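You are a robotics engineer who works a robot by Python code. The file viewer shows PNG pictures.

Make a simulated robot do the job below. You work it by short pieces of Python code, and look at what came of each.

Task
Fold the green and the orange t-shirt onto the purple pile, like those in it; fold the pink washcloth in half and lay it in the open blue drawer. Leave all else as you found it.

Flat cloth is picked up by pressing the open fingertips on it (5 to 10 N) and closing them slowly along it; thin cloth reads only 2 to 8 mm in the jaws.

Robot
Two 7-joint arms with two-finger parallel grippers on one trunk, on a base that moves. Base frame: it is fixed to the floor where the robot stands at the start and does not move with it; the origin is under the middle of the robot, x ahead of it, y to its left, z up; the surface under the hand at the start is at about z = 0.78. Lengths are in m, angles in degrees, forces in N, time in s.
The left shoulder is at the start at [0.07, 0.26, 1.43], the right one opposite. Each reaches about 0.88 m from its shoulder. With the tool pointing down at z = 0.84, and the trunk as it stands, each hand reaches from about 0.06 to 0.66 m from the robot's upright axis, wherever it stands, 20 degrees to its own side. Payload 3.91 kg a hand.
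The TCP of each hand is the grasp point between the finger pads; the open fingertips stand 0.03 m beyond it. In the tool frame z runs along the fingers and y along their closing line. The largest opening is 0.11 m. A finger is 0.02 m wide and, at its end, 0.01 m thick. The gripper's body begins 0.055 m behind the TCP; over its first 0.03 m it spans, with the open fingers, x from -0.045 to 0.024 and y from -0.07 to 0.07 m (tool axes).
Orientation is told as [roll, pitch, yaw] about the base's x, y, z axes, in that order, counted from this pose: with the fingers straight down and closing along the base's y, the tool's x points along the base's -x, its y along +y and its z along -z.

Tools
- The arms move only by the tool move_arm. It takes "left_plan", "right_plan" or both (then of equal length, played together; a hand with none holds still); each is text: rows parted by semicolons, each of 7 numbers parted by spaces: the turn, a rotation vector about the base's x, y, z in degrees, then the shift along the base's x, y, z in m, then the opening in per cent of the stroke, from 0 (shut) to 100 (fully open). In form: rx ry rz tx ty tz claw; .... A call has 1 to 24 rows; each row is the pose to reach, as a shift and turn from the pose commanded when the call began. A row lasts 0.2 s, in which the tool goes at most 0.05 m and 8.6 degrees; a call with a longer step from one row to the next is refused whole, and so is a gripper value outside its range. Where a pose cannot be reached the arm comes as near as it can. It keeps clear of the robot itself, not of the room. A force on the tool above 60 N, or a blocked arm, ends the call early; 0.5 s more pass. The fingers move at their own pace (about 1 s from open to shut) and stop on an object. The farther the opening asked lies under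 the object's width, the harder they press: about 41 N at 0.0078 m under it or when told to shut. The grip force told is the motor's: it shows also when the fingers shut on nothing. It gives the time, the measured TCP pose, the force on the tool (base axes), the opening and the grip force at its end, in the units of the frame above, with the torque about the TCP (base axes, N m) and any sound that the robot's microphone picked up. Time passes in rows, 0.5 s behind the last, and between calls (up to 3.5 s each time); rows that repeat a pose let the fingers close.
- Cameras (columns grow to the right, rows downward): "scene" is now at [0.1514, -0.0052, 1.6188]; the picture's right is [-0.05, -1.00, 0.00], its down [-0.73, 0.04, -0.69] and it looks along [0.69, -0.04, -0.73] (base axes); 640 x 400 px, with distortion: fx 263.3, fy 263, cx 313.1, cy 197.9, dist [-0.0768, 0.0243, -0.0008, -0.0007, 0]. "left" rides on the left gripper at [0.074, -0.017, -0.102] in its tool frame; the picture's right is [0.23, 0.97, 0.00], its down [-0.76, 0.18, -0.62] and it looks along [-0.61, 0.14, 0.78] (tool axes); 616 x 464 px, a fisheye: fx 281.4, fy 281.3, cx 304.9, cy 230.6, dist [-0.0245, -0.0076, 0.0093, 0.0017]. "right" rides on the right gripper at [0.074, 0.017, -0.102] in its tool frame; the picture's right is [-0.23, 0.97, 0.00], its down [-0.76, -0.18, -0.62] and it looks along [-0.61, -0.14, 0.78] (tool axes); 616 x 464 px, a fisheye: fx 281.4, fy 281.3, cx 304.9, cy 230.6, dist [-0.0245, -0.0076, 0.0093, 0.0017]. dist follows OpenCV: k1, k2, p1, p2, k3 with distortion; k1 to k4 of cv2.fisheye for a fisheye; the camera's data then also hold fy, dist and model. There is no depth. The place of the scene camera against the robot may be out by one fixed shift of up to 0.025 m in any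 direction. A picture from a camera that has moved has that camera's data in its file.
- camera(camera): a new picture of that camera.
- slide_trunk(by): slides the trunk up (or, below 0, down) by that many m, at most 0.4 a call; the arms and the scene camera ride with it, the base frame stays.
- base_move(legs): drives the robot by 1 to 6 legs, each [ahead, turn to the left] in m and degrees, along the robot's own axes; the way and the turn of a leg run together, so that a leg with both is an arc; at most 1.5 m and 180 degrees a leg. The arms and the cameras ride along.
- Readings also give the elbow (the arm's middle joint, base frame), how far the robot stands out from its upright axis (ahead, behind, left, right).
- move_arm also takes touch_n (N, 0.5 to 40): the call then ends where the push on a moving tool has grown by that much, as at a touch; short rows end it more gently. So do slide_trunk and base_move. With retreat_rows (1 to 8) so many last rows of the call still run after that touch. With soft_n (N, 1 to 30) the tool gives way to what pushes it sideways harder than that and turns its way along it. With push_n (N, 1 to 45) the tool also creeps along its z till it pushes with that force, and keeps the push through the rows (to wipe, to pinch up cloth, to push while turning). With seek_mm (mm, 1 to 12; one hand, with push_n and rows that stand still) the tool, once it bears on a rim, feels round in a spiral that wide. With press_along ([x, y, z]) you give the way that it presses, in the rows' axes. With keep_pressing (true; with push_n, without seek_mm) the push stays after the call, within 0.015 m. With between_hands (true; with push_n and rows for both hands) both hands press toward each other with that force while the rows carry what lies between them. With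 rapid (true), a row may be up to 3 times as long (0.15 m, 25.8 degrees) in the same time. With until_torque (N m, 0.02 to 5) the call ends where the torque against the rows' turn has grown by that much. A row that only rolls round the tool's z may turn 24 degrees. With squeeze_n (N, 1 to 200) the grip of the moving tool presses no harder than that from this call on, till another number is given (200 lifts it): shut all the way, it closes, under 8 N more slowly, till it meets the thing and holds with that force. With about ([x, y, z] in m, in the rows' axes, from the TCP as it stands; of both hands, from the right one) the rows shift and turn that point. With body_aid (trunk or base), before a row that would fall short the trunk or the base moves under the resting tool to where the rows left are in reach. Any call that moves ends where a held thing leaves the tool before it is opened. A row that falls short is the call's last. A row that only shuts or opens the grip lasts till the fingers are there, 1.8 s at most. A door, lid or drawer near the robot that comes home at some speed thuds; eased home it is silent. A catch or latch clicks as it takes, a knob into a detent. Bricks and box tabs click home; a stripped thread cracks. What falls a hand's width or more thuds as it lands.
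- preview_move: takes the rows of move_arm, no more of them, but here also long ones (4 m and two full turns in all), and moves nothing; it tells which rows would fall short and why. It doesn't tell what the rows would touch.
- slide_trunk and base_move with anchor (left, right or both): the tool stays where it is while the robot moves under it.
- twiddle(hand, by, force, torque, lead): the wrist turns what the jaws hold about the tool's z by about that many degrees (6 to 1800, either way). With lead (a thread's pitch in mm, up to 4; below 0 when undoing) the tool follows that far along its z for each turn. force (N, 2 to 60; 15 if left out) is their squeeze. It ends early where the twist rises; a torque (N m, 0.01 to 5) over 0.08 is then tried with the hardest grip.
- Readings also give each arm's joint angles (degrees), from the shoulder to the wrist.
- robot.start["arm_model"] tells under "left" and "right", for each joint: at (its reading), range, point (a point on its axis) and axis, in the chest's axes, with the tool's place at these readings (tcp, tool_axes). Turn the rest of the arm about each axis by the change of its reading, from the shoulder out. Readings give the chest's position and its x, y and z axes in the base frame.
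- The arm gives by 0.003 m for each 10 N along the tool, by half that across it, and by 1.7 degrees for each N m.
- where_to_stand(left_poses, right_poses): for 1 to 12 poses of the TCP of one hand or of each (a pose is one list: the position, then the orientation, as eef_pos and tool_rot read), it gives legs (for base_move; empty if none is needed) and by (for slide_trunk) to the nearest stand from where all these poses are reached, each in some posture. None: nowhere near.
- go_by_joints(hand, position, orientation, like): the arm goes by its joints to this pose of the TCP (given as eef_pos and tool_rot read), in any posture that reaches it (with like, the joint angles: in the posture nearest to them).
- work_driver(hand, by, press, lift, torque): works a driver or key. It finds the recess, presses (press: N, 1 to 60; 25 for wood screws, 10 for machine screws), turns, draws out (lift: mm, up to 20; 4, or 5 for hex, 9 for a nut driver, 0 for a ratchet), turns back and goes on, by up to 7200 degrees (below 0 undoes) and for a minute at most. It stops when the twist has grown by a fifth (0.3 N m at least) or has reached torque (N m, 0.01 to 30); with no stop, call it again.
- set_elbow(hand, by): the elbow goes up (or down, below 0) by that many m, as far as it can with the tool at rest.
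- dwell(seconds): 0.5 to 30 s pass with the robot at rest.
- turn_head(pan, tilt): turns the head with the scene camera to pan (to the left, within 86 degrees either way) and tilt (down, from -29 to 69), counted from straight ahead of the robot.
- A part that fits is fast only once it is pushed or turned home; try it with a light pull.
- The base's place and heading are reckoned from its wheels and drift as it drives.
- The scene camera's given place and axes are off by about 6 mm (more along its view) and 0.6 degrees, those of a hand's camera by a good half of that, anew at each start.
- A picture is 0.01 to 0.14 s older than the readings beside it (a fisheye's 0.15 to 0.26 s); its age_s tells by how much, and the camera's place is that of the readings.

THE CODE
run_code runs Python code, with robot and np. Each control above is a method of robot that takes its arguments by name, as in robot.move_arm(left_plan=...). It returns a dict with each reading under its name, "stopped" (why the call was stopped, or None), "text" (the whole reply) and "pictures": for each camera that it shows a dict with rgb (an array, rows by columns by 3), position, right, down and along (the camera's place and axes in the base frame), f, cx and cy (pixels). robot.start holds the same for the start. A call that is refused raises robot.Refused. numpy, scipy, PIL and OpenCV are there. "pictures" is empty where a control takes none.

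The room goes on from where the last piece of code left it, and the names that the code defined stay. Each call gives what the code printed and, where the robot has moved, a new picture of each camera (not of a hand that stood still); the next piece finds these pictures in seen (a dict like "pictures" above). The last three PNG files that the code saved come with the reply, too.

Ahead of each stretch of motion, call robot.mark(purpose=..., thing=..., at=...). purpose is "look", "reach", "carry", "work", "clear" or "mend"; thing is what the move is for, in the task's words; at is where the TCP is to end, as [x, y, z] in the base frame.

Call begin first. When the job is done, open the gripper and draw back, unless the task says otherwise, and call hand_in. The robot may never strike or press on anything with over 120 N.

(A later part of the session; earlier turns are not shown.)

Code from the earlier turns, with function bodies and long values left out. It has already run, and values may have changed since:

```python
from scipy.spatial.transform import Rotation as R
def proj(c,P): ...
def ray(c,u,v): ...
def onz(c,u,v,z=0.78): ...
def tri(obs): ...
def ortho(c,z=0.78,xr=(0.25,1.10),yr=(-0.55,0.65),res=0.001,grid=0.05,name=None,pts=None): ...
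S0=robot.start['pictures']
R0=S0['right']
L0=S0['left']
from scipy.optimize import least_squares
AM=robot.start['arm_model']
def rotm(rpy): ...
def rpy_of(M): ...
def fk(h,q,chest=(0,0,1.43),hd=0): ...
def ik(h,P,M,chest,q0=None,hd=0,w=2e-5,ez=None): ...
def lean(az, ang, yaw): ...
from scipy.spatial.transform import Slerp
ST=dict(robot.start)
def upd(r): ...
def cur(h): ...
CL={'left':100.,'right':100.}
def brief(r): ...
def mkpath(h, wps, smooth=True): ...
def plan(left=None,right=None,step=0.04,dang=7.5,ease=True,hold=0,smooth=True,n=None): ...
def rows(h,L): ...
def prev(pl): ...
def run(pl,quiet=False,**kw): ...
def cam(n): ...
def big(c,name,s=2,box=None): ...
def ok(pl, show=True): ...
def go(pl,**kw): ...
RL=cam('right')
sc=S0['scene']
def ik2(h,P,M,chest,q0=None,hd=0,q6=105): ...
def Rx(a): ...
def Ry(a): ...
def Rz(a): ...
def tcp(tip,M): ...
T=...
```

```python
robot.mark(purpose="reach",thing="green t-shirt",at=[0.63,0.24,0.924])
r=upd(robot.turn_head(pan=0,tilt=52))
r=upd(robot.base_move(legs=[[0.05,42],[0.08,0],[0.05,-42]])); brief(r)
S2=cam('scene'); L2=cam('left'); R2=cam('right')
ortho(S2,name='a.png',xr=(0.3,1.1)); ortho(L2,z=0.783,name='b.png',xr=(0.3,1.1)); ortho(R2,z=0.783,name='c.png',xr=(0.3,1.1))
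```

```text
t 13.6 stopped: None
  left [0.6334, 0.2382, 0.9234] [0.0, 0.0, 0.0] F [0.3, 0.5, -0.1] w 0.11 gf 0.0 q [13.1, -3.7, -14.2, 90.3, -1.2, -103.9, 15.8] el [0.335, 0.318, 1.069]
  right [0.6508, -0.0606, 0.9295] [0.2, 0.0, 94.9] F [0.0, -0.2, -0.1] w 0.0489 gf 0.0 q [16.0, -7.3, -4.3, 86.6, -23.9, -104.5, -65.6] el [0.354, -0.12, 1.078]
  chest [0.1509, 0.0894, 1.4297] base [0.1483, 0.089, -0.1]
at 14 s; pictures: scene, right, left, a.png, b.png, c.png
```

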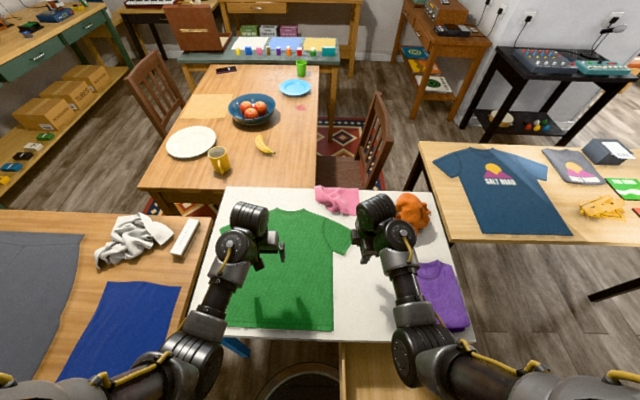

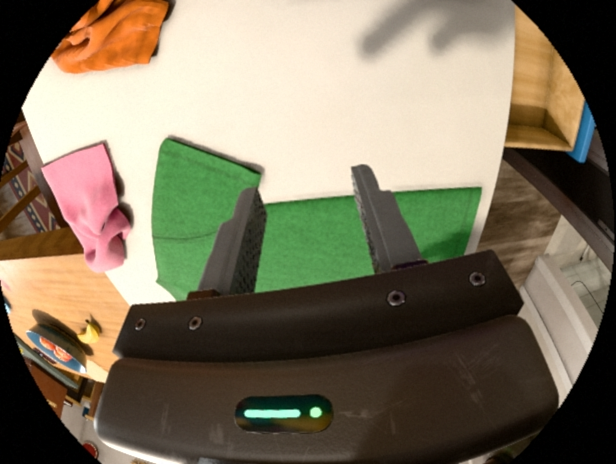

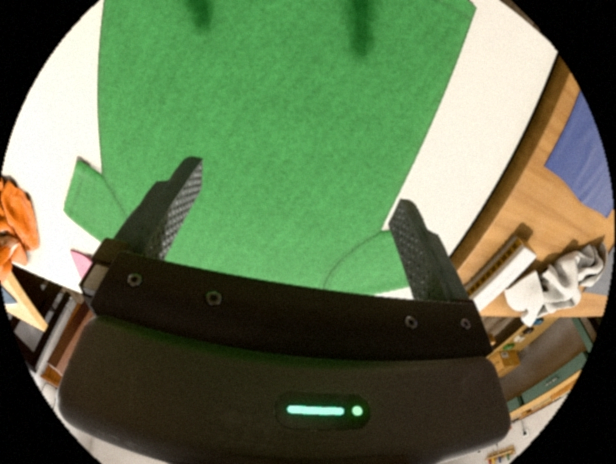

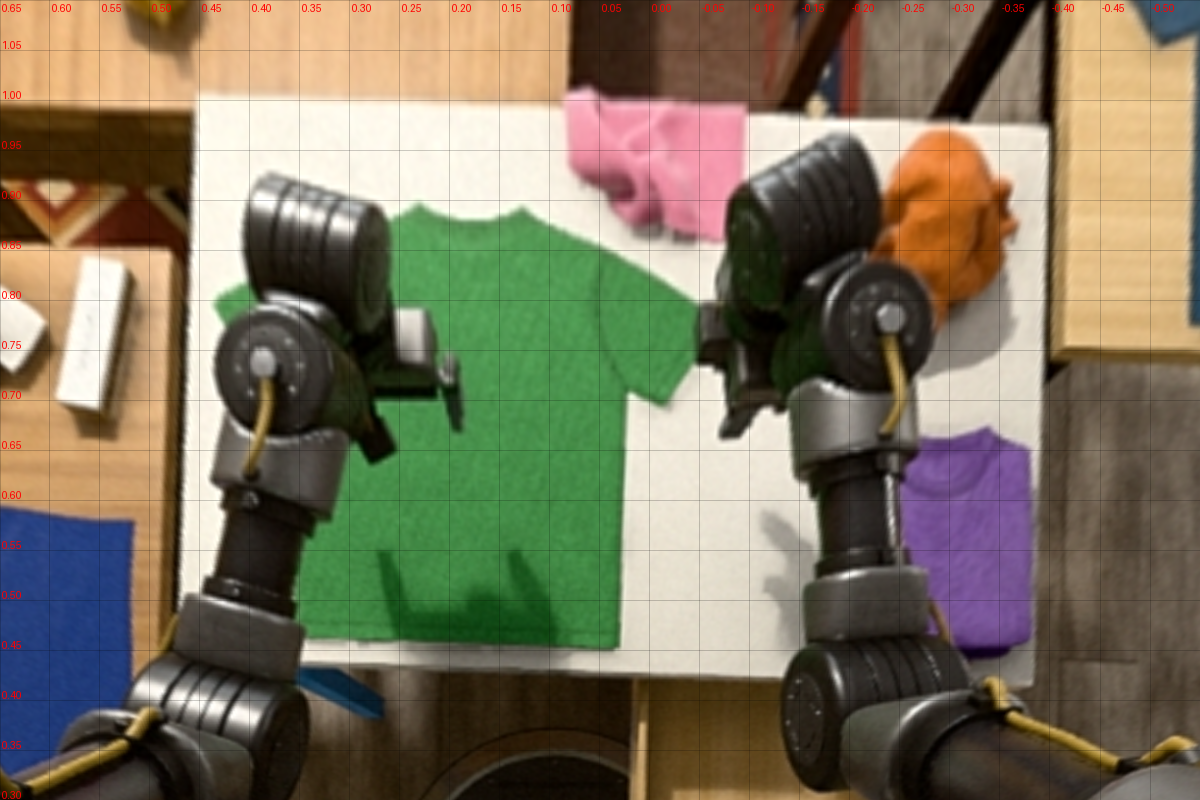

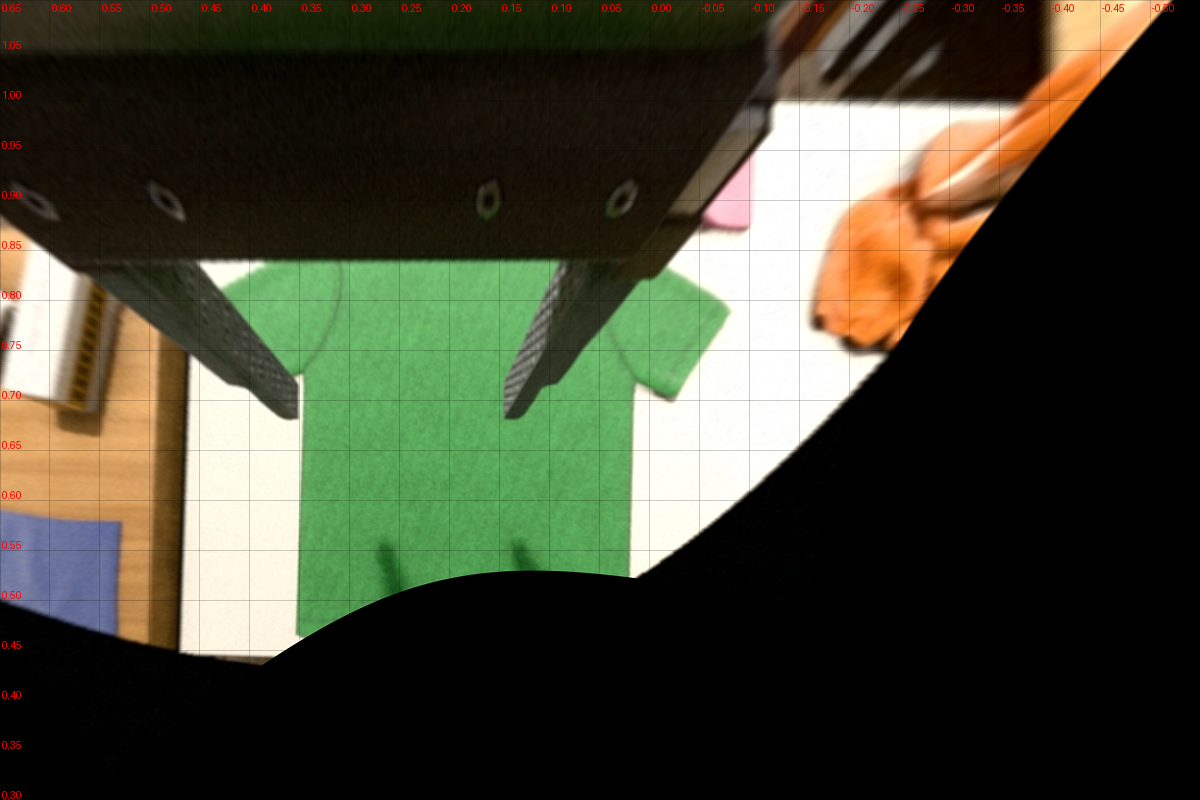

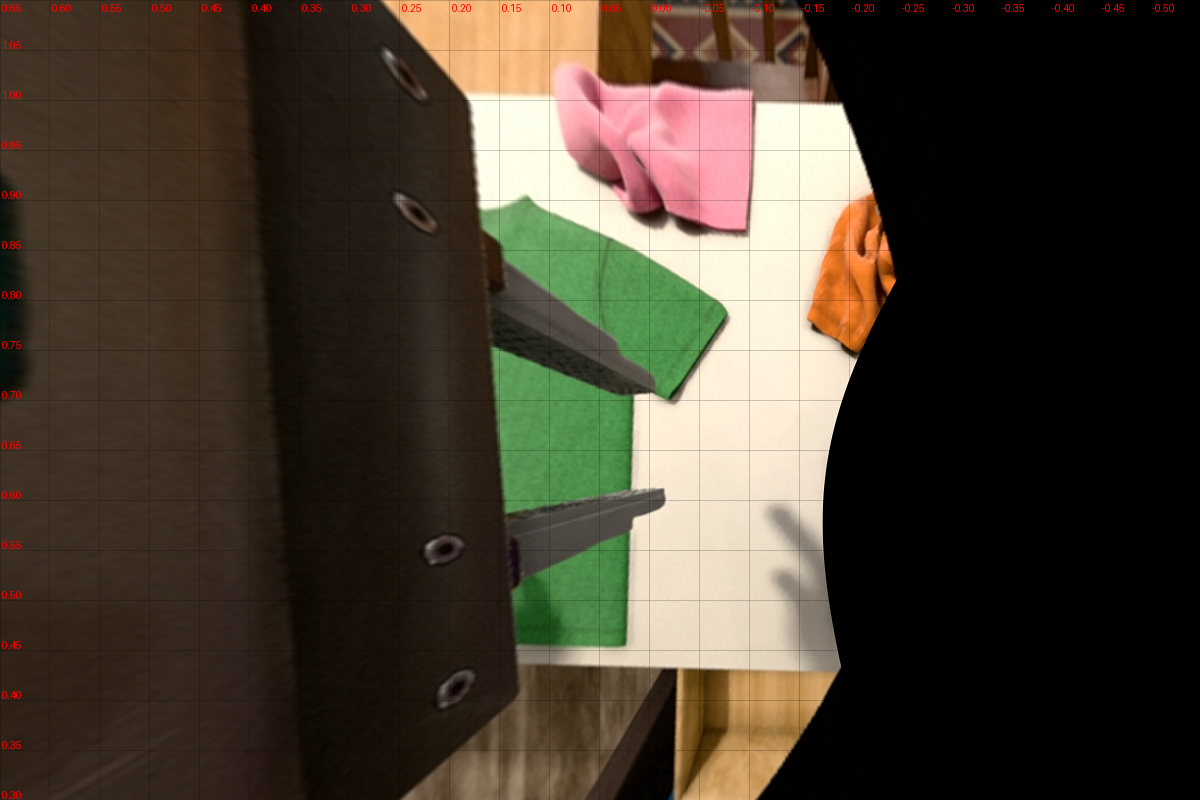

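```python
GO=np.array([0.4605,0.188,0]); es=np.array([0.99945,-0.033,0]); et=np.array([0.033,0.99945,0]); ez=np.array([0,0,1.])
def G(s,t,z): return GO+s*es+t*et+z*ez
ML=lean(0,0,-2); MR=lean(40,25,40)
pL=G(0.322,0.222,0.99); pR=G(0.022,0.146,0.99)
print(pL,pR)
pl=plan(left=[(tcp(pL,ML),ML,36)],right=[(tcp(pR,MR),MR,36)])
ok(pl)
pl=plan(left=[(tcp(pL,ML),ML,36),(tcp(pL,ML),ML,36)],right=[([0.55,0.05,1.0],lean(40,20,60),36),(tcp(pR,MR),MR,36)])
ok(pl)
ok(plan(left=[(tcp(pL,ML),ML,36)]))
ok(plan(right=[([0.55,0.05,1.0],lean(40,20,60),36)]))
for ez_ in (1.13,1.2,1.25,1.3):
    q,e,a,pts=ik('left',tcp(pL,ML),ML,np.array([0.15,0.09,1.43]),q0=[45,20,-40,60,40,-90,0],ez=ez_); print(q.round(),round(e,4),round(a,1),pts[3])
```

```text
[0.79  0.399 0.99 ] [0.487 0.333 0.99 ]
preview(12 rows): right hand would fall short: row 7, 8, 9, 10, 11, 12 (row 7: the arm would meet the robot's body; short by 0.018 m and 3.0 degrees; no clear posture reaches the last pose from here; with body_aid the robot looks for a place from which the rows are in reach)
preview(17 rows): right hand would fall short: row 14, 15, 16, 17 (row 14: the arm would meet the robot's body; short by 0.012 m and 1.0 degrees; no clear posture reaches the last pose from here; with body_aid the robot looks for a place from which the rows are in reach)
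preview(8 rows): every row is in reach
preview(7 rows): every row is in reach
[  40.    4.   -0.   65.   12. -105.  -15.] 0.0001 0.0 [0.485 0.375 1.159]
[  46.    4.  -15.   53.   62. -106.  -55.] 0.0 0.0 [0.513 0.37  1.19 ]
[ 52.   1. -11.  40.  81. -99. -76.] 0.0001 0.0 [0.538 0.348 1.222]
[ 52.   0. -11.  39.  81. -99. -77.] 0.0004 0.1 [0.538 0.347 1.224]
at 14 s; pictures: scene
```

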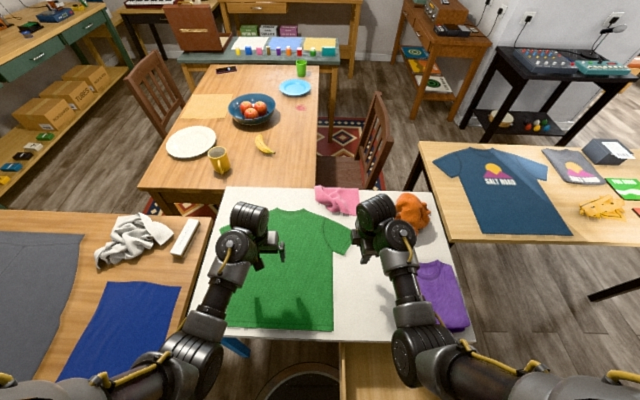

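```python
def tp(tip,M,c=None,dz=0): return (tcp(np.array(tip)+[0,0,dz],M),M,c)
for dz in (0,0.04,0.08):
  for aL,aR in ((25,25),(30,30),(30,35)):
    ML=lean(0,aL,0); MR=lean(45,aR,45); ML2=lean(0,aL+5,0); MR2=lean(55,40,35)
    Lw=[tp(G(0.322,0.222,0.88),ML,36,dz),tp(G(0.322,0.222,0.785),ML,36,dz),tp(G(0.322,0.10,0.88),ML,0,dz),tp(G(0.322,-0.03,0.80),ML2,0,dz)]
    Rw=[tp([0.52,0.10,0.88],lean(45,aR,60),36,dz),tp(G(0.022,0.146,0.785),MR,36,dz),tp(G(0.022,0.09,0.83),MR,0,dz),tp(G(0.022,0.04,0.80),MR2,0,dz)]
    print(dz,aL,aR,end=' '); ok(plan(left=Lw,right=Rw))
```

```text
0 25 25 preview(24 rows): right hand would fall short: row 13, 14, 15, 16, 17, 18 (row 13: the arm would meet the robot's body; short by 0.032 m and 2.0 degrees; another posture of the arm reaches the last pose; with body_aid the robot looks for a place from which the rows are in reach)
0 30 30 preview(24 rows): right hand would fall short: row 5, 6, 7, 8, 9, 10, 11, 12, 13, 14, 15, 16, 17, 18, 19, 20, 21, 22, 23, 24 (row 5: the arm would meet the robot's body; short by 0.01 m and 2.0 degrees; another posture of the arm reaches the last pose; with body_aid the robot looks for a place from which the rows are in reach)
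0 30 35 preview(24 rows): right hand would fall short: row 5, 6, 7, 8, 9, 10, 11, 12, 13, 14, 15, 16, 17, 18, 19, 20, 21, 22, 23, 24 (row 5: the arm would meet the robot's body; short by 0.027 m and 6.0 degrees; another posture of the arm reaches the last pose; with body_aid the robot looks for a place from which the rows are in reach)
0.04 25 25 preview(24 rows): right hand would fall short: row 12, 13, 14, 15, 16, 17 (row 12: the arm would meet the robot's body; short by 0.011 m and 1.0 degrees; another posture of the arm reaches the last pose; with body_aid the robot looks for a place from which the rows are in reach)
0.04 30 30 preview(24 rows): right hand would fall short: row 13, 14, 15, 16 (row 13: the arm would meet the robot's body; short by 0.012 m and 1.0 degrees; another posture of the arm reaches the last pose; with body_aid the robot looks for a place from which the rows are in reach)
0.04 30 35 preview(24 rows): right hand would fall short: row 6, 7, 8, 9, 10, 11, 12, 13, 14, 15, 16, 17, 18, 19, 20, 21, 22, 23, 24 (row 6: the arm would meet the robot's body; short by 0.028 m and 7.0 degrees; another posture of the arm reaches the last pose; with body_aid the robot looks for a place from which the rows are in reach)
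0.08 25 25 preview(25 rows): right hand would fall short: row 12, 13, 14, 15, 16, 17 (row 12: the arm would meet the robot's body; short by 0.02 m and 1.0 degrees; another posture of the arm reaches the last pose; with body_aid the robot looks for a place from which the rows are in reach)
0.08 30 30 preview(24 rows): right hand would fall short: row 13, 14, 15, 16 (row 13: the arm would meet the robot's body; short by 0.035 m and 2.0 degrees; another posture of the arm reaches the last pose; with body_aid the robot looks for a place from which the rows are in reach)
0.08 30 35 preview(24 rows): right hand would fall short: row 8, 11, 15 (row 8: the arm would meet the robot's body; short by 0.026 m and 5.0 degrees; another posture of the arm reaches the last pose; with body_aid the robot looks for a place from which the rows are in reach)
at 14 s; pictures: scene
```

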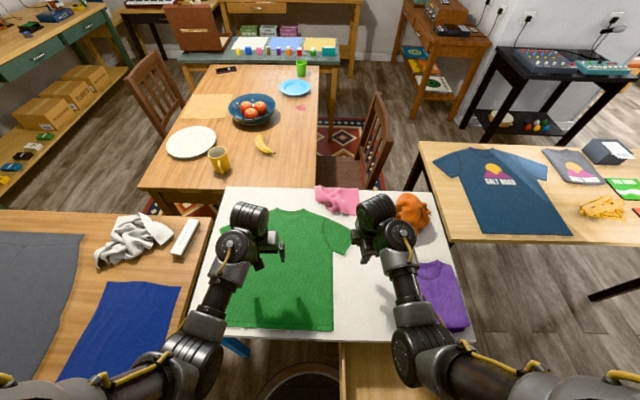

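```python
import re
def okq(pl):
    N=len(list(pl.values())[0]); idx=np.unique(np.round(np.linspace(0,N-1,min(N,24))).astype(int))
    t=robot.preview_move(**{h+'_plan':rows(h,[L[i] for i in idx]) for h,L in pl.items()})['text']
    if 'short' not in t: return 'OK'
    return ' | '.join('%s rows %s-%s/%d %s'%(m[0],m[1].split(', ')[0],m[1].split(', ')[-1],len(idx),m[2][:90]) for m in re.findall(r'(\w+) hand would fall short: row ([\d, ]+) \(row \d+: ([^)]*)\)',t)) or t
for dz in (0,0.06,0.12):
  for az,aR in ((45,25),(60,30),(70,35),(80,35),(90,35)):
    MR=lean(az,aR,az); ML=lean(0,25,0)
    Rw=[tp([0.58,0.05,0.90],lean(az,20,80),36,dz/2),tp([0.53,0.2,0.86],MR,36,dz),tp(G(0.022,0.146,0.785),MR,36,dz)]
    La=[tp([0.6,0.5,0.95],lean(0,10,0)),tp([0.5,0.65,0.95],lean(0,10,0)),tp([0.45,0.7,0.95],lean(0,10,0))]
    Lw=[tp(G(0.322,0.222,0.88),ML,36,dz),tp(G(0.322,0.222,0.82),ML,36,dz),tp(G(0.322,0.222,0.785),ML,36,dz)]
    print(dz,az,aR,'alone:',okq(plan(left=La,right=Rw)),' || both:',okq(plan(left=Lw,right=Rw)))
```

```text
0 45 25 alone: left rows 3-17/17 the arm would meet the robot's body; short by 0.02 m and 1.0 degrees; another posture of t | right rows 12-17/17 the arm would meet the robot's body; short by 0.037 m and 7.0 degrees; no clear posture re  || both: right rows 12-18/18 the arm would meet the robot's body; short by 0.019 m and 4.0 degrees; no clear posture re
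0 60 30 alone: left rows 3-17/17 the arm would meet the robot's body; short by 0.02 m and 1.0 degrees; another posture of t | right rows 7-17/17 the arm would meet the robot's body; short by 0.022 m and 4.0 degrees; the last pose is in  || both: right rows 7-18/18 the arm would meet the robot's body; short by 0.022 m and 4.0 degrees; the last pose is in
0 70 35 alone: left rows 3-17/17 the arm would meet the robot's body; short by 0.02 m and 1.0 degrees; another posture of t | right rows 8-17/17 the arm would meet the robot's body; short by 0.023 m and 4.0 degrees; the last pose is in  || both: right rows 7-18/18 the arm would meet the robot's body; short by 0.022 m and 4.0 degrees; the last pose is in
0 80 35 alone: left rows 3-17/17 the arm would meet the robot's body; short by 0.02 m and 1.0 degrees; another posture of t | right rows 8-17/17 the arm would meet the robot's body; short by 0.023 m and 3.0 degrees; the last pose is in  || both: right rows 8-18/18 the arm would meet the robot's body; short by 0.023 m and 3.0 degrees; the last pose is in
0 90 35 alone: left rows 3-17/17 the arm would meet the robot's body; short by 0.02 m and 1.0 degrees; another posture of t | right rows 8-17/17 the arm would meet the robot's body; short by 0.023 m and 3.0 degrees; the last pose is in  || both: right rows 8-18/18 the arm would meet the robot's body; short by 0.023 m and 3.0 degrees; the last pose is in
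0.06 45 25 alone: left rows 3-17/17 the arm would meet the robot's body; short by 0.02 m and 1.0 degrees; another posture of t | right rows 13-17/17 the arm would meet the robot's body; short by 0.011 m and 1.0 degrees; no clear posture re  || both: right rows 14-19/19 the arm would meet the robot's body; short by 0.006 m and 1.0 degrees; no clear posture re
0.06 60 30 alone: left rows 3-17/17 the arm would meet the robot's body; short by 0.02 m and 1.0 degrees; another posture of t | right rows 9-17/17 the arm would meet the robot's body; short by 0.01 m and 2.0 degrees; the last pose is in   || both: right rows 9-18/18 the arm would meet the robot's body; short by 0.01 m and 1.0 degrees; the last pose is in 
0.06 70 35 alone: left rows 3-17/17 the arm would meet the robot's body; short by 0.02 m and 1.0 degrees; another posture of t | right rows 9-17/17 the arm would meet the robot's body; short by 0.01 m and 1.0 degrees; another posture of t  || both: right rows 9-18/18 the arm would meet the robot's body; short by 0.019 m and 2.0 degrees; another posture of 
0.06 80 35 alone: left rows 3-17/17 the arm would meet the robot's body; short by 0.02 m and 1.0 degrees; another posture of t | right rows 9-17/17 the arm would meet the robot's body; short by 0.01 m and 1.0 degrees; another posture of t  || both: right rows 9-18/18 the arm would meet the robot's body; short by 0.01 m and 1.0 degrees; another posture of t
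0.06 90 35 alone: left rows 3-17/17 the arm would meet the robot's body; short by 0.02 m and 1.0 degrees; another posture of t | right rows 9-17/17 the arm would meet the robot's body; short by 0.009 m and 1.0 degrees; another posture of   || both: right rows 9-18/18 the arm would meet the robot's body; short by 0.008 m and 1.0 degrees; another posture of 
0.12 45 25 alone: left rows 3-17/17 the arm would meet the robot's body; short by 0.02 m and 1.0 degrees; another posture of t | right rows 14-17/17 the arm would meet the robot's body; short by 0.031 m and 0.0 degrees; no clear posture re  || both: right rows 16-20/20 the arm would meet the robot's body; short by 0.02 m and 0.0 degrees; no clear posture rea
0.12 60 30 alone: left rows 3-17/17 the arm would meet the robot's body; short by 0.02 m and 1.0 degrees; another posture of t | right rows 12-17/17 the arm would meet the robot's body; short by 0.036 m and 5.0 degrees; the last pose is in  || both: right rows 12-19/19 the arm would meet the robot's body; short by 0.011 m and 1.0 degrees; the last pose is in
0.12 70 35 alone: left rows 3-17/17 the arm would meet the robot's body; short by 0.02 m and 1.0 degrees; another posture of t | right rows 11-17/17 the arm would meet the robot's body; short by 0.036 m and 4.0 degrees; the last pose is in  || both: right rows 12-19/19 the arm would meet the robot's body; short by 0.034 m and 4.0 degrees; the last pose is in
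0.12 80 35 alone: left rows 3-17/17 the arm would meet the robot's body; short by 0.02 m and 1.0 degrees; another posture of t | right rows 10-17/17 the arm would meet the robot's body; short by 0.011 m and 1.0 degrees; the last pose is in  || both: right rows 11-19/19 the arm would meet the robot's body; short by 0.011 m and 1.0 degrees; the last pose is in
0.12 90 35 alone: left rows 3-17/17 the arm would meet the robot's body; short by 0.02 m and 1.0 degrees; another posture of t | right rows 9-17/17 the arm would meet the robot's body; short by 0.007 m and 1.0 degrees; the last pose is in  || both: right rows 10-19/19 the arm would meet the robot's body; short by 0.007 m and 1.0 degrees; the last pose is in
at 14 s; pictures: scene
```

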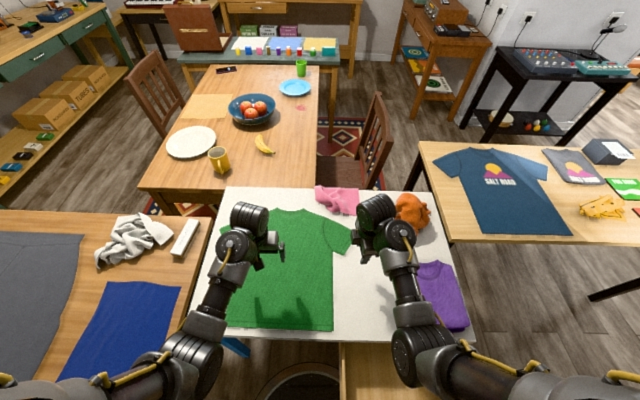

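```python
def lowest(h,P,M,w=0.0):
    # lowest point of gripper body and camera (not fingers)
    pts=[[x,y,z] for x in(-0.045,0.024) for y in(-0.07,0.07) for z in(-0.055,-0.085)]+[[x,y,-0.14] for x in(-0.05,0.05) for y in(-0.07,0.07)]
    zb=min((np.array(P)+M@np.array(p))[2] for p in pts)
    zc=(np.array(P)+M@np.array([0.074,0.017 if h=='right' else -0.017,-0.102]))[2]-0.025
    return round(zb,3),round(zc,3)
for dz in (0.05,0.10,0.15):
  for aL in (25,32):
    ML=lean(-30,aL,-32); MR=lean(0,20,-2); ML2=lean(-20,27,12); MR2=lean(-25,35,-2)
    Lw=[tp(G(0.325,-0.1,0.88),ML,36,dz),tp(G(0.325,-0.22,0.785),ML,36,dz),tp(G(0.335,-0.10,0.87),ML,0,dz),tp(G(0.335,0.02,0.80),ML2,0,dz)]
    Rw=[tp(G(0.06,-0.2,0.88),lean(0,20,30),36,dz),tp(G(0.02,-0.143,0.785),MR,36,dz),tp(G(0.02,-0.095,0.825),lean(-15,27,-2),0,dz),tp(G(0.02,-0.05,0.80),MR2,0,dz)]
    print(dz,aL,okq(plan(left=Lw,right=Rw)))
print([lowest('left',tcp([0,0,0.785],M),M) for M in(ML,ML2)],[lowest('right',tcp([0,0,0.785],M),M) for M in(MR,MR2)])
```

```text
0.05 25 left rows 13-15/24 the arm would meet the robot's body; short by 0.036 m and 0.0 degrees; another posture of 
0.05 32 left rows 13-14/24 the arm would meet the robot's body; short by 0.024 m and 0.0 degrees; another posture of 
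0.1 25 left rows 13-14/24 the arm would meet the robot's body; short by 0.012 m and 0.0 degrees; another posture of  | right rows 5-24/24 the arm would meet the robot's body; short by 0.008 m and 3.0 degrees; another posture of 
0.1 32 right rows 5-24/24 the arm would meet the robot's body; short by 0.008 m and 3.0 degrees; another posture of 
0.15 25 left rows 4-20/24 the arm would meet the robot's body; short by 0.009 m and 1.0 degrees; another posture of  | right rows 4-24/24 joint 6 at its end (1 is at the shoulder
0.15 32 left rows 8-23/24 the arm would meet the robot's body; short by 0.019 m and 4.0 degrees; another posture of  | right rows 4-24/24 joint 6 at its end (1 is at the shoulder
[(np.float64(0.843), np.float64(0.832)), (np.float64(0.835), np.float64(0.853))] [(np.float64(0.856), np.float64(0.859)), (np.float64(0.826), np.float64(0.825))]
at 14 s; pictures: scene
```

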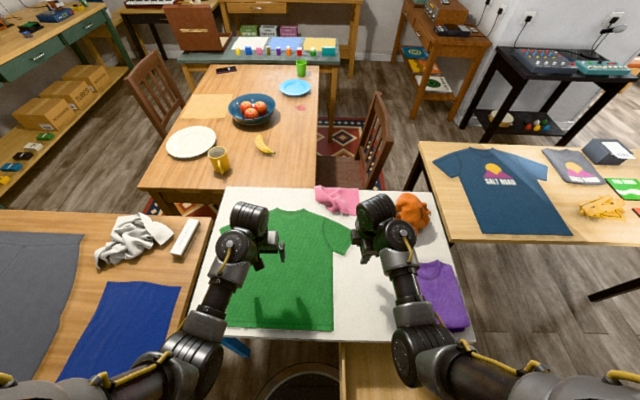

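```python
for dz in (0.05,0.08,0.11,0.14):
  for (aL,azL),(aR2,azR2) in (((20,-15),(25,25)),((25,-25),(30,30)),((25,0),(35,30))):
    MR=lean(-10,15,-25); MR2=lean(azR2,aR2,20); ML=lean(azL,aL,azL); ML2=lean(-40,40,-10)
    Rw=[tp(G(0.3,-0.23,0.85),lean(0,18,20),36,dz),tp(G(0.325,-0.22,0.785),MR,36,dz),tp(G(0.335,-0.10,0.87),lean(10,25,0),0,dz),tp(G(0.335,0.02,0.80),MR2,0,dz)]
    Lw=[tp(G(0.06,-0.05,0.85),lean(azL,aL,-10),36,dz),tp(G(0.02,-0.143,0.785),ML,36,dz),tp(G(0.02,-0.095,0.825),lean(-30,32,-10),0,dz),tp(G(0.02,-0.05,0.80),ML2,0,dz)]
    print(dz,aL,azL,aR2,okq(plan(left=Lw,right=Rw)))
```

```text
0.05 20 -15 25 right rows 23-24/24 the arm would meet the robot's body; short by 0.011 m and 1.0 degrees; the last pose is in
0.05 25 -25 30 right rows 24-24/24 the arm would meet the robot's body; short by 0.012 m and 1.0 degrees; the last pose is in
0.05 25 0 35 OK
0.08 20 -15 25 right rows 24-24/24 the arm would meet the robot's body; short by 0.012 m and 1.0 degrees; the last pose is in
0.08 25 -25 30 OK
0.08 25 0 35 OK
0.11 20 -15 25 OK
0.11 25 -25 30 OK
0.11 25 0 35 OK
0.14 20 -15 25 OK
0.14 25 -25 30 OK
0.14 25 0 35 OK
at 14 s; pictures: scene
```

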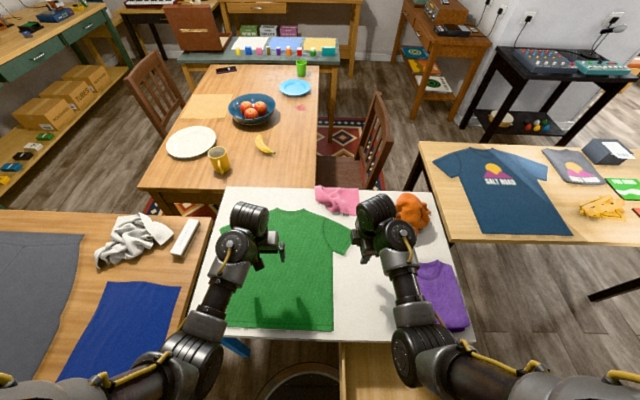

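```python
MR=lean(-30,12,-30); ML=lean(-12,20,-12)
pR=G(0.325,-0.220,0.83); pL=G(0.022,-0.142,0.83)
robot.mark(purpose="reach",thing="green t-shirt, right sleeve and hem corner",at=tcp(pR,MR).tolist())
pl=plan(left=[tp([0.57,0.15,0.92],lean(-8,14,-6),60),tp(pL,ML,30,0.11)],right=[tp([0.72,-0.05,0.91],lean(0,15,35),40),tp(pR,MR,36,0.11)])
r=go(pl,quiet=True)
r=upd(robot.slide_trunk(by=-0.11)); brief(r)
def tips(h):
    p,M=cur(h); w=ST[h+'_grip_width']/2
    return [p+M@np.array([x,s*(w+y),0.03]) for s in(1,-1) for x,y in((-0.01,0),(0.01,0),(0.01,0.01),(-0.01,0.01))]
def look(h,name,z=0.783,half=0.12,res=0.0003,c=None,extra=None):
    p,M=cur(h); t=p+0.03*M[:,2]; t=t if c is None else c
    C=cam(h); ortho(C,z=z,xr=(t[0]-half,t[0]+half),yr=(t[1]-half,t[1]+half),res=res,grid=0.02,name=name,pts=tips(h)+(extra or [])); return C
L3=look('left','a.png'); R3=look('right','b.png')
```

```text
t 19.8 stopped: None
  left [0.4676, 0.0479, 0.8587] [0.1, -20.1, -12.2] F [0.3, 0.3, -0.5] w 0.032 gf 0.0 q [15.4, 4.8, -70.8, 111.1, -5.5, -101.4, 64.7] el [0.331, 0.353, 0.957]
  right [0.7723, -0.0393, 0.86] [0.0, -12.1, -29.8] F [0.0, 0.3, -0.3] w 0.04 gf 0.0 q [34.4, -5.8, -28.6, 65.1, 35.2, -92.0, 22.4] el [0.455, -0.117, 1.026]
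  chest [0.1502, 0.0897, 1.3198] base [0.1483, 0.089, -0.1]
at 20 s; pictures: scene, right, left, a.png, b.png
```

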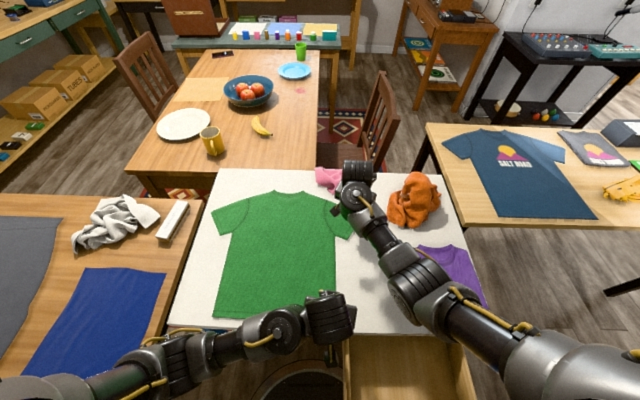

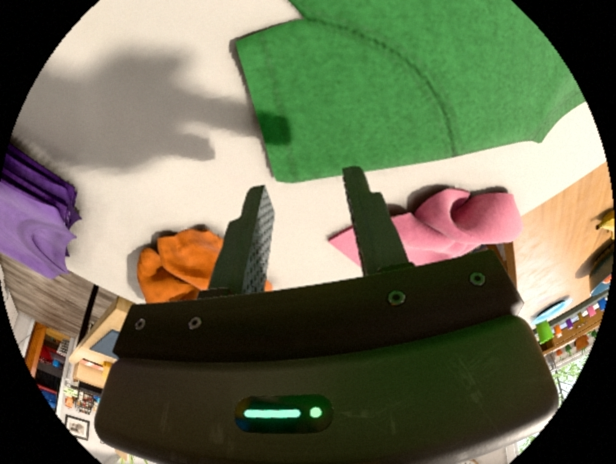

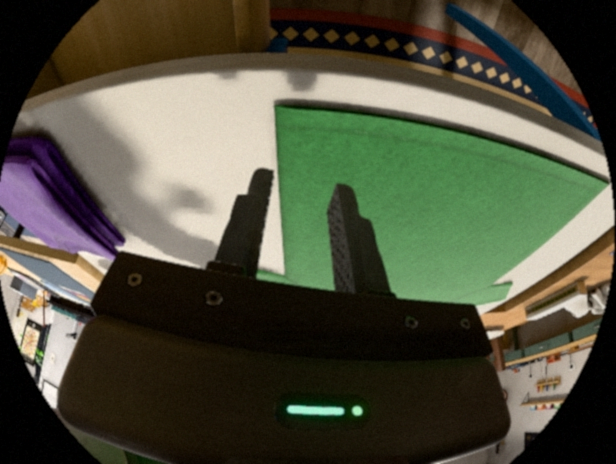

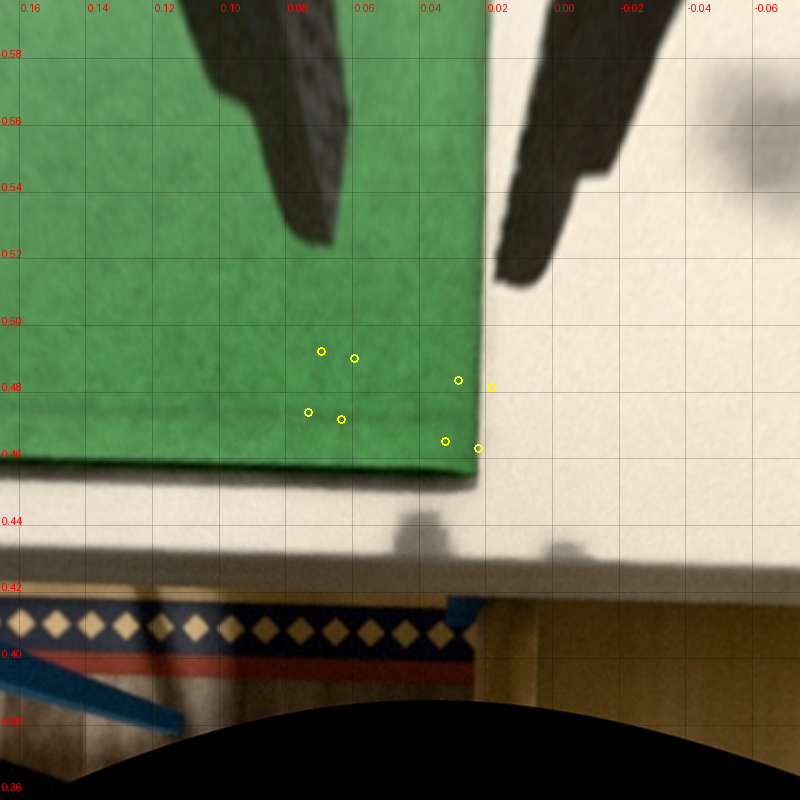

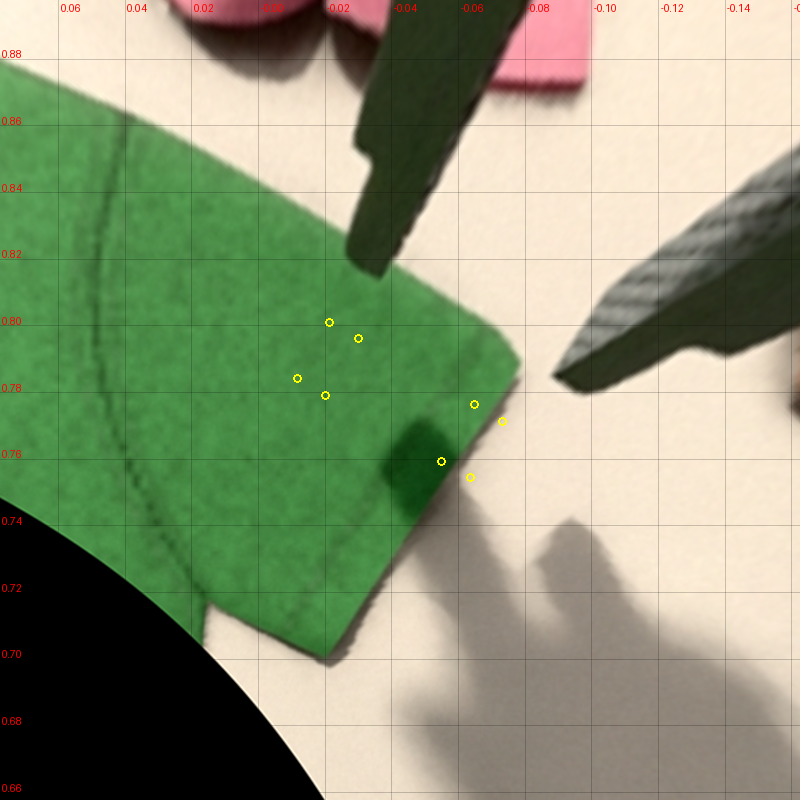

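```python
def tip(h):
    p,M=cur(h); return p+0.03*M[:,2]
def still(hs,n): return {h:[(cur(h)[0],cur(h)[1],CL[h])]*n for h in hs}
pR=tip('right')+[0.008,-0.001,0]; pR[2]=0.792
pL=tip('left')+[0.0,-0.001,0]; pL[2]=0.793
robot.mark(purpose="reach",thing="green t-shirt, right sleeve and hem corner",at=tcp(pR,MR).tolist())
r=go(plan(left=[tp(pL,ML)],right=[tp(pR,MR)],step=0.015),quiet=True)
r=run(still(('left','right'),5),push_n=7,press_along=[0,0,-1])
print(tip('left'),tip('right'))
```

```text
t 22.2 stopped: None
  left [0.4671, 0.0467, 0.8136] [0.2, -20.3, -12.2] F [1.5, 1.6, 8.7] w 0.032 gf 0.3 q [16.8, 6.3, -75.1, 104.0, -5.3, -93.3, 68.9] el [0.338, 0.362, 0.959]
  right [0.7805, -0.0399, 0.8136] [-0.1, -12.2, -30.3] F [-0.3, -1.9, 7.4] w 0.04 gf 0.0 q [34.9, -9.5, -21.6, 53.2, 30.6, -80.3, 23.0] el [0.456, -0.097, 1.032]
  > left joints allow a turn about the tool's z of: [290.0, -160.0]
  > right joints allow a turn about the tool's z of: [40.0, -360.0]
  chest [0.1486, 0.0902, 1.3202] base [0.1483, 0.089, -0.1]
[0.477 0.045 0.785] [ 0.786 -0.043  0.784]
at 22 s; pictures: scene, right, left
```

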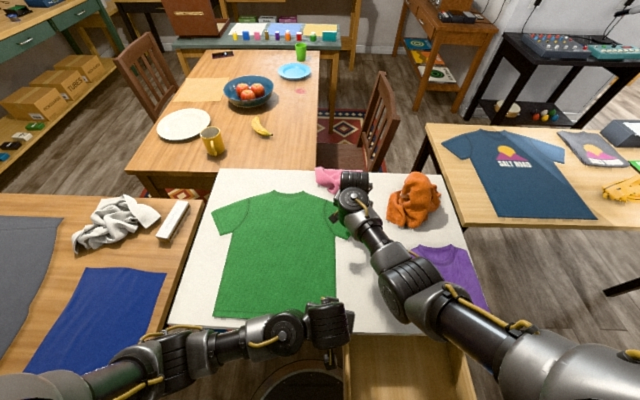

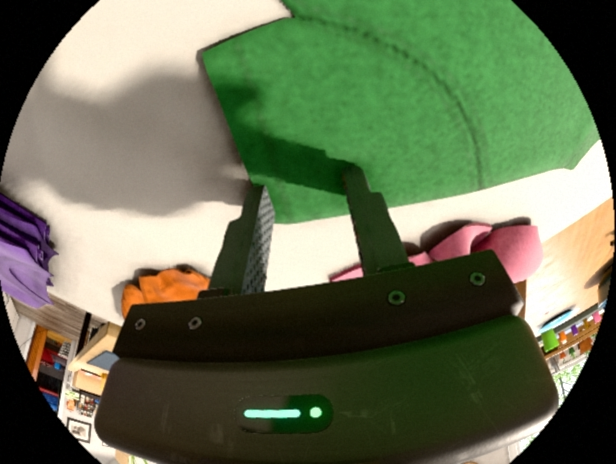

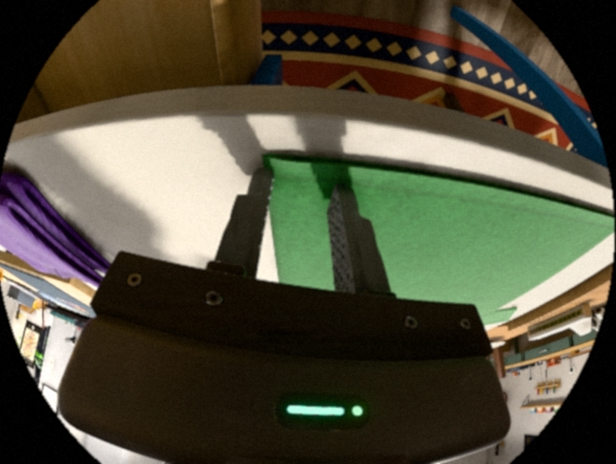

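```python
def pinch(spec,n=7,push=7,hold=3,frac=1.0,quiet=False):
    # spec: hand -> +1/-1 (the finger on that side of tool y stays put) or 0
    pl={}
    for h,s in spec.items():
        p,M=cur(h); w=ST[h+'_grip_width']; d=M[:,1].copy(); d[2]=0; d/=np.linalg.norm(d)
        L=[(p+s*frac*d*(w/2-0.003)*min(1,(i+1)/n),M,CL[h]*max(0,1-(i+1)/n)) for i in range(n)]
        pl[h]=L+[L[-1]]*hold
    return run(pl,push_n=push,press_along=[0,0,-1],quiet=quiet)
robot.mark(purpose="work",thing="green t-shirt, pinch right sleeve and hem corner",at=(cur('right')[0]+[0.009,0.015,0]).tolist())
r=pinch({'left':1,'right':1})
big(cam('left'),'a.png',3,(150,60,450,300)); big(cam('right'),'b.png',3,(150,60,450,300))
```

```text
t 24.4 stopped: None
  left [0.4689, 0.0584, 0.8138] [-0.6, -20.3, -11.7] F [0.0, -1.6, 6.7] w 0.0042 gf 10.6 q [15.7, 8.1, -73.4, 105.9, -5.3, -92.6, 67.8] el [0.332, 0.374, 0.958]
  right [0.7884, -0.0252, 0.8136] [0.0, -12.3, -30.2] F [-0.5, -1.3, 5.6] w 0.0031 gf 41.2 q [37.0, -11.3, -21.1, 48.7, 29.8, -78.2, 24.3] el [0.465, -0.085, 1.043]
  > left joints allow a turn about the tool's z of: [290.0, -160.0]
  > right joints allow a turn about the tool's z of: [30.0, -360.0]
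  chest [0.149, 0.0895, 1.3199] base [0.1483, 0.089, -0.1]
at 25 s; pictures: scene, right, left, a.png, b.png
```

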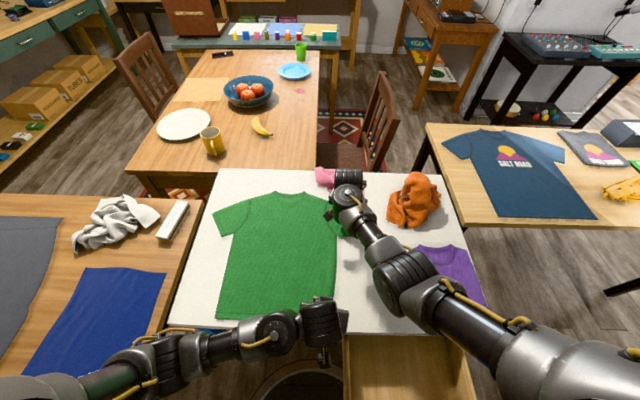

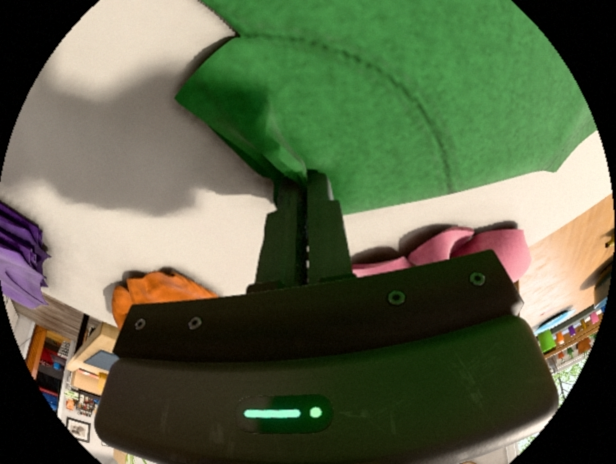

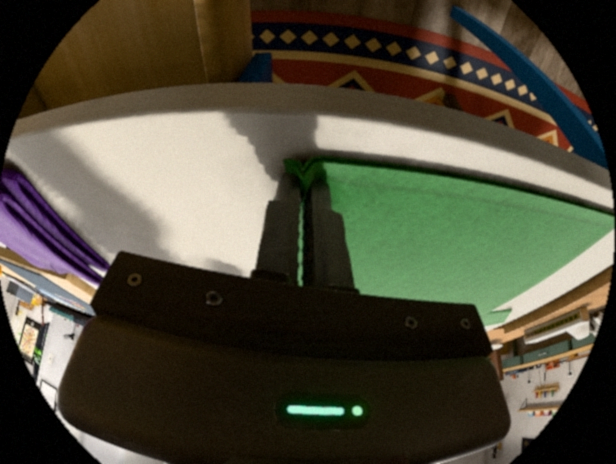

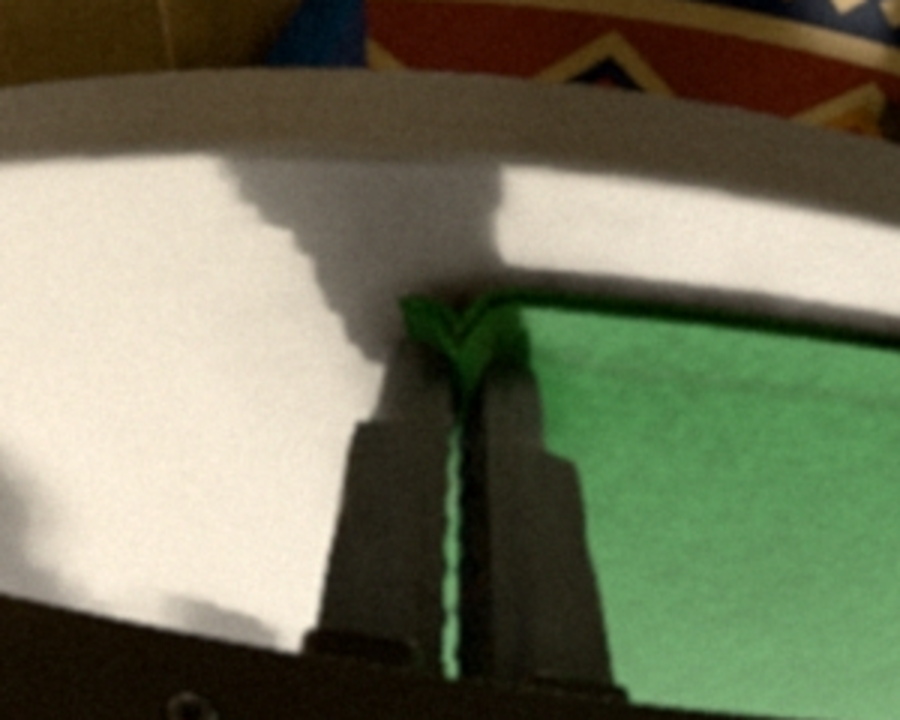

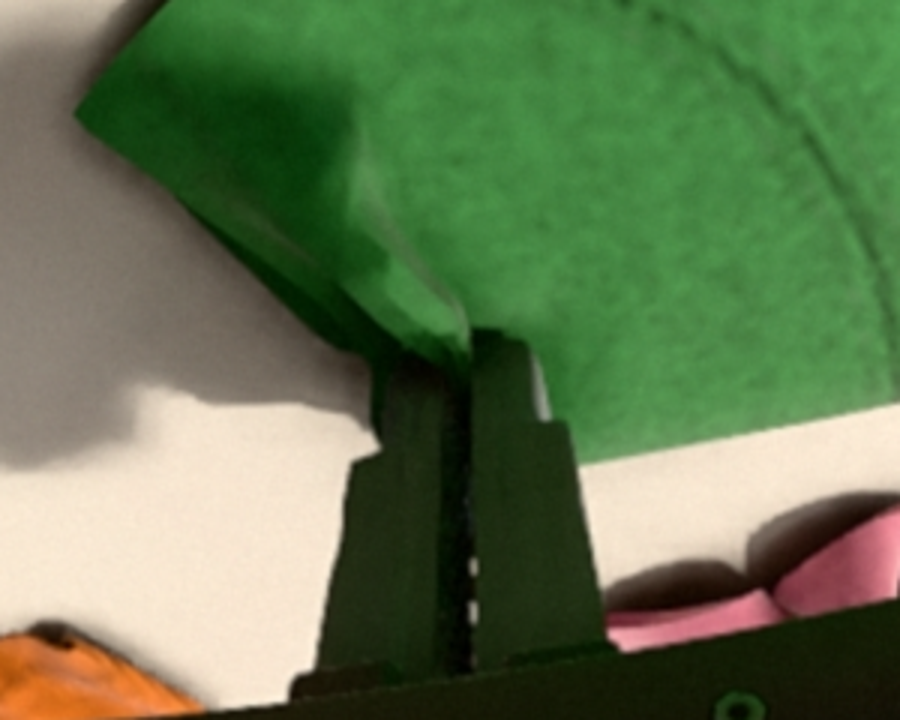

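```python
def st_of(p,O=None,e1=None,e2=None):
    O=GO if O is None else O; e1=es if e1 is None else e1; e2=et if e2 is None else e2
    d=np.array(p)-O; return d@e1,d@e2
def slerp(A,B,f): return Slerp([0,1],R.from_matrix([A,B]))([f]).as_matrix()[0]
def arc(h,end,H,Mend,K=8,claw=0):
    a=tip(h); M0=cur(h)[1]; end=np.array(end,float); W=[]
    for i in range(1,K+1):
        th=np.pi*i/K; f=(1-np.cos(th))/2
        p=a+(end-a)*f; p[2]+=H*np.sin(th)
        W.append(tp(p,slerp(M0,Mend,0.5*f+0.5*i/K),claw))
    return W
sl,tl=st_of(tip('left')); sr,tr=st_of(tip('right')); print(sl,tl,sr,tr)
ML2=Rx(-33)@ML; MR2=lean(25,25,20)
eL=G(sl,-0.176-tl-0.005,0.800); eR=G(sr,-0.176-tr-0.007,0.802)
print(eL,eR,lowest('left',tcp(eL,ML2),ML2),lowest('right',tcp(eR,MR2),MR2))
pl=plan(left=arc('left',eL,0.03,ML2),right=arc('right',eR,0.085,MR2),step=0.025,dang=6)
robot.mark(purpose="work",thing="green t-shirt, fold the right side in",at=tcp(eR,MR2).tolist())
r=go(pl)
S=cam('scene'); ortho(S,name='a.png',xr=(0.4,1.0),yr=(-0.15,0.5),res=0.0007)
```

```text
0.022873962243028935 -0.13133411558828278 0.34038180786832106 -0.20529275226327753
[0.482 0.138 0.8  ] [0.801 0.199 0.802] (np.float64(0.817), np.float64(0.854)) (np.float64(0.866), np.float64(0.866))
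t 29.9 stopped: None
  left [0.4734, 0.1568, 0.819] [-34.7, -23.0, 1.3] F [0.5, 0.0, 0.3] w 0.0039 gf 10.5 q [-12.2, 12.0, -17.7, 116.1, -54.1, -51.1, 73.4] el [0.171, 0.42, 0.95]
  right [0.7906, 0.1942, 0.8256] [2.3, -24.5, 19.4] F [-0.2, -0.1, 0.4] w 0.0031 gf 40.7 q [51.6, -19.2, -50.0, 24.4, -24.9, -46.2, 54.4] el [0.507, -0.024, 1.119]
  > left joints allow a turn about the tool's z of: [260.0, -110.0]
  > right joints allow a turn about the tool's z of: [0.0, -30.0]
  chest [0.1503, 0.0901, 1.3202] base [0.1483, 0.089, -0.1]
at 30 s; pictures: scene, right, left, a.png
```

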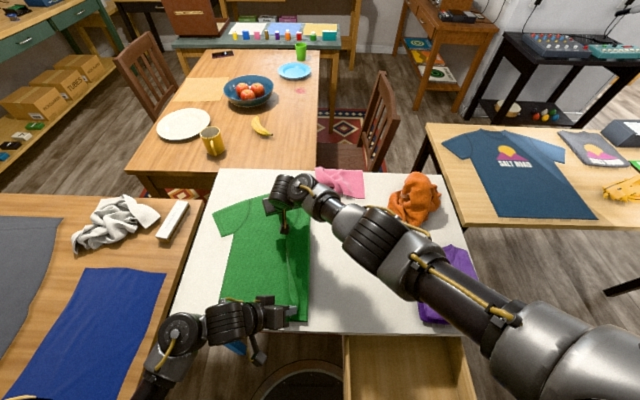

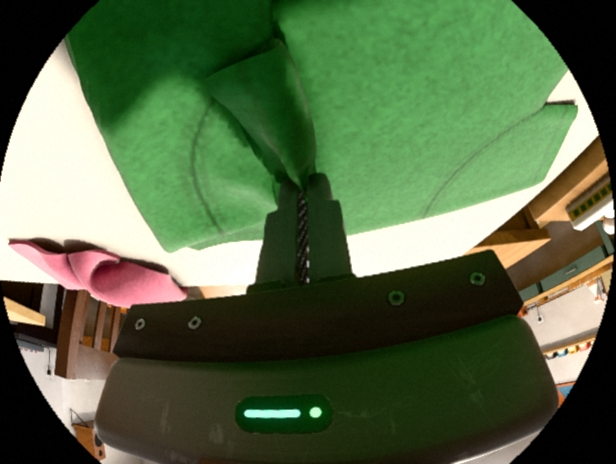

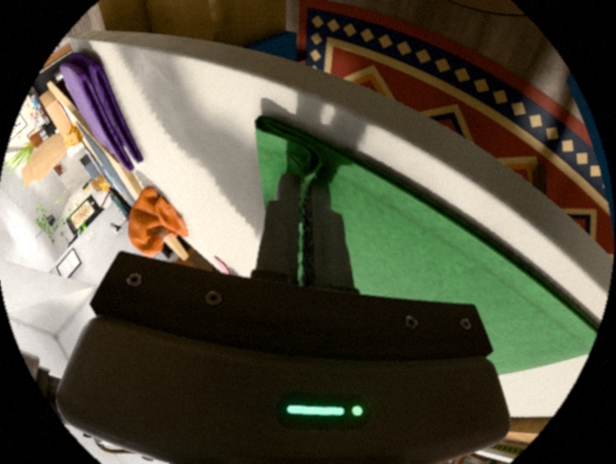

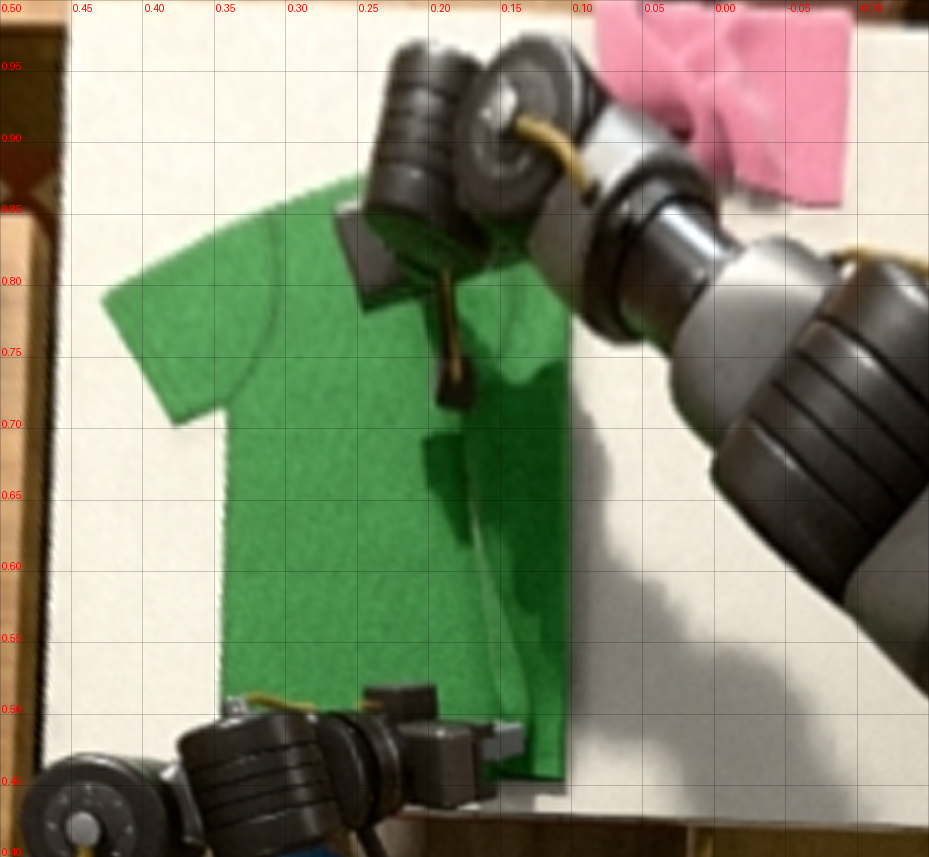

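```python
C=look('right','a.png',z=0.792,half=0.14,res=0.0003); big(C,'b.png',3,(100,0,450,300))
big(cam('left'),'c.png',5,(230,90,400,240))
```

```text
at 30 s; pictures: a.png, b.png, c.png
```

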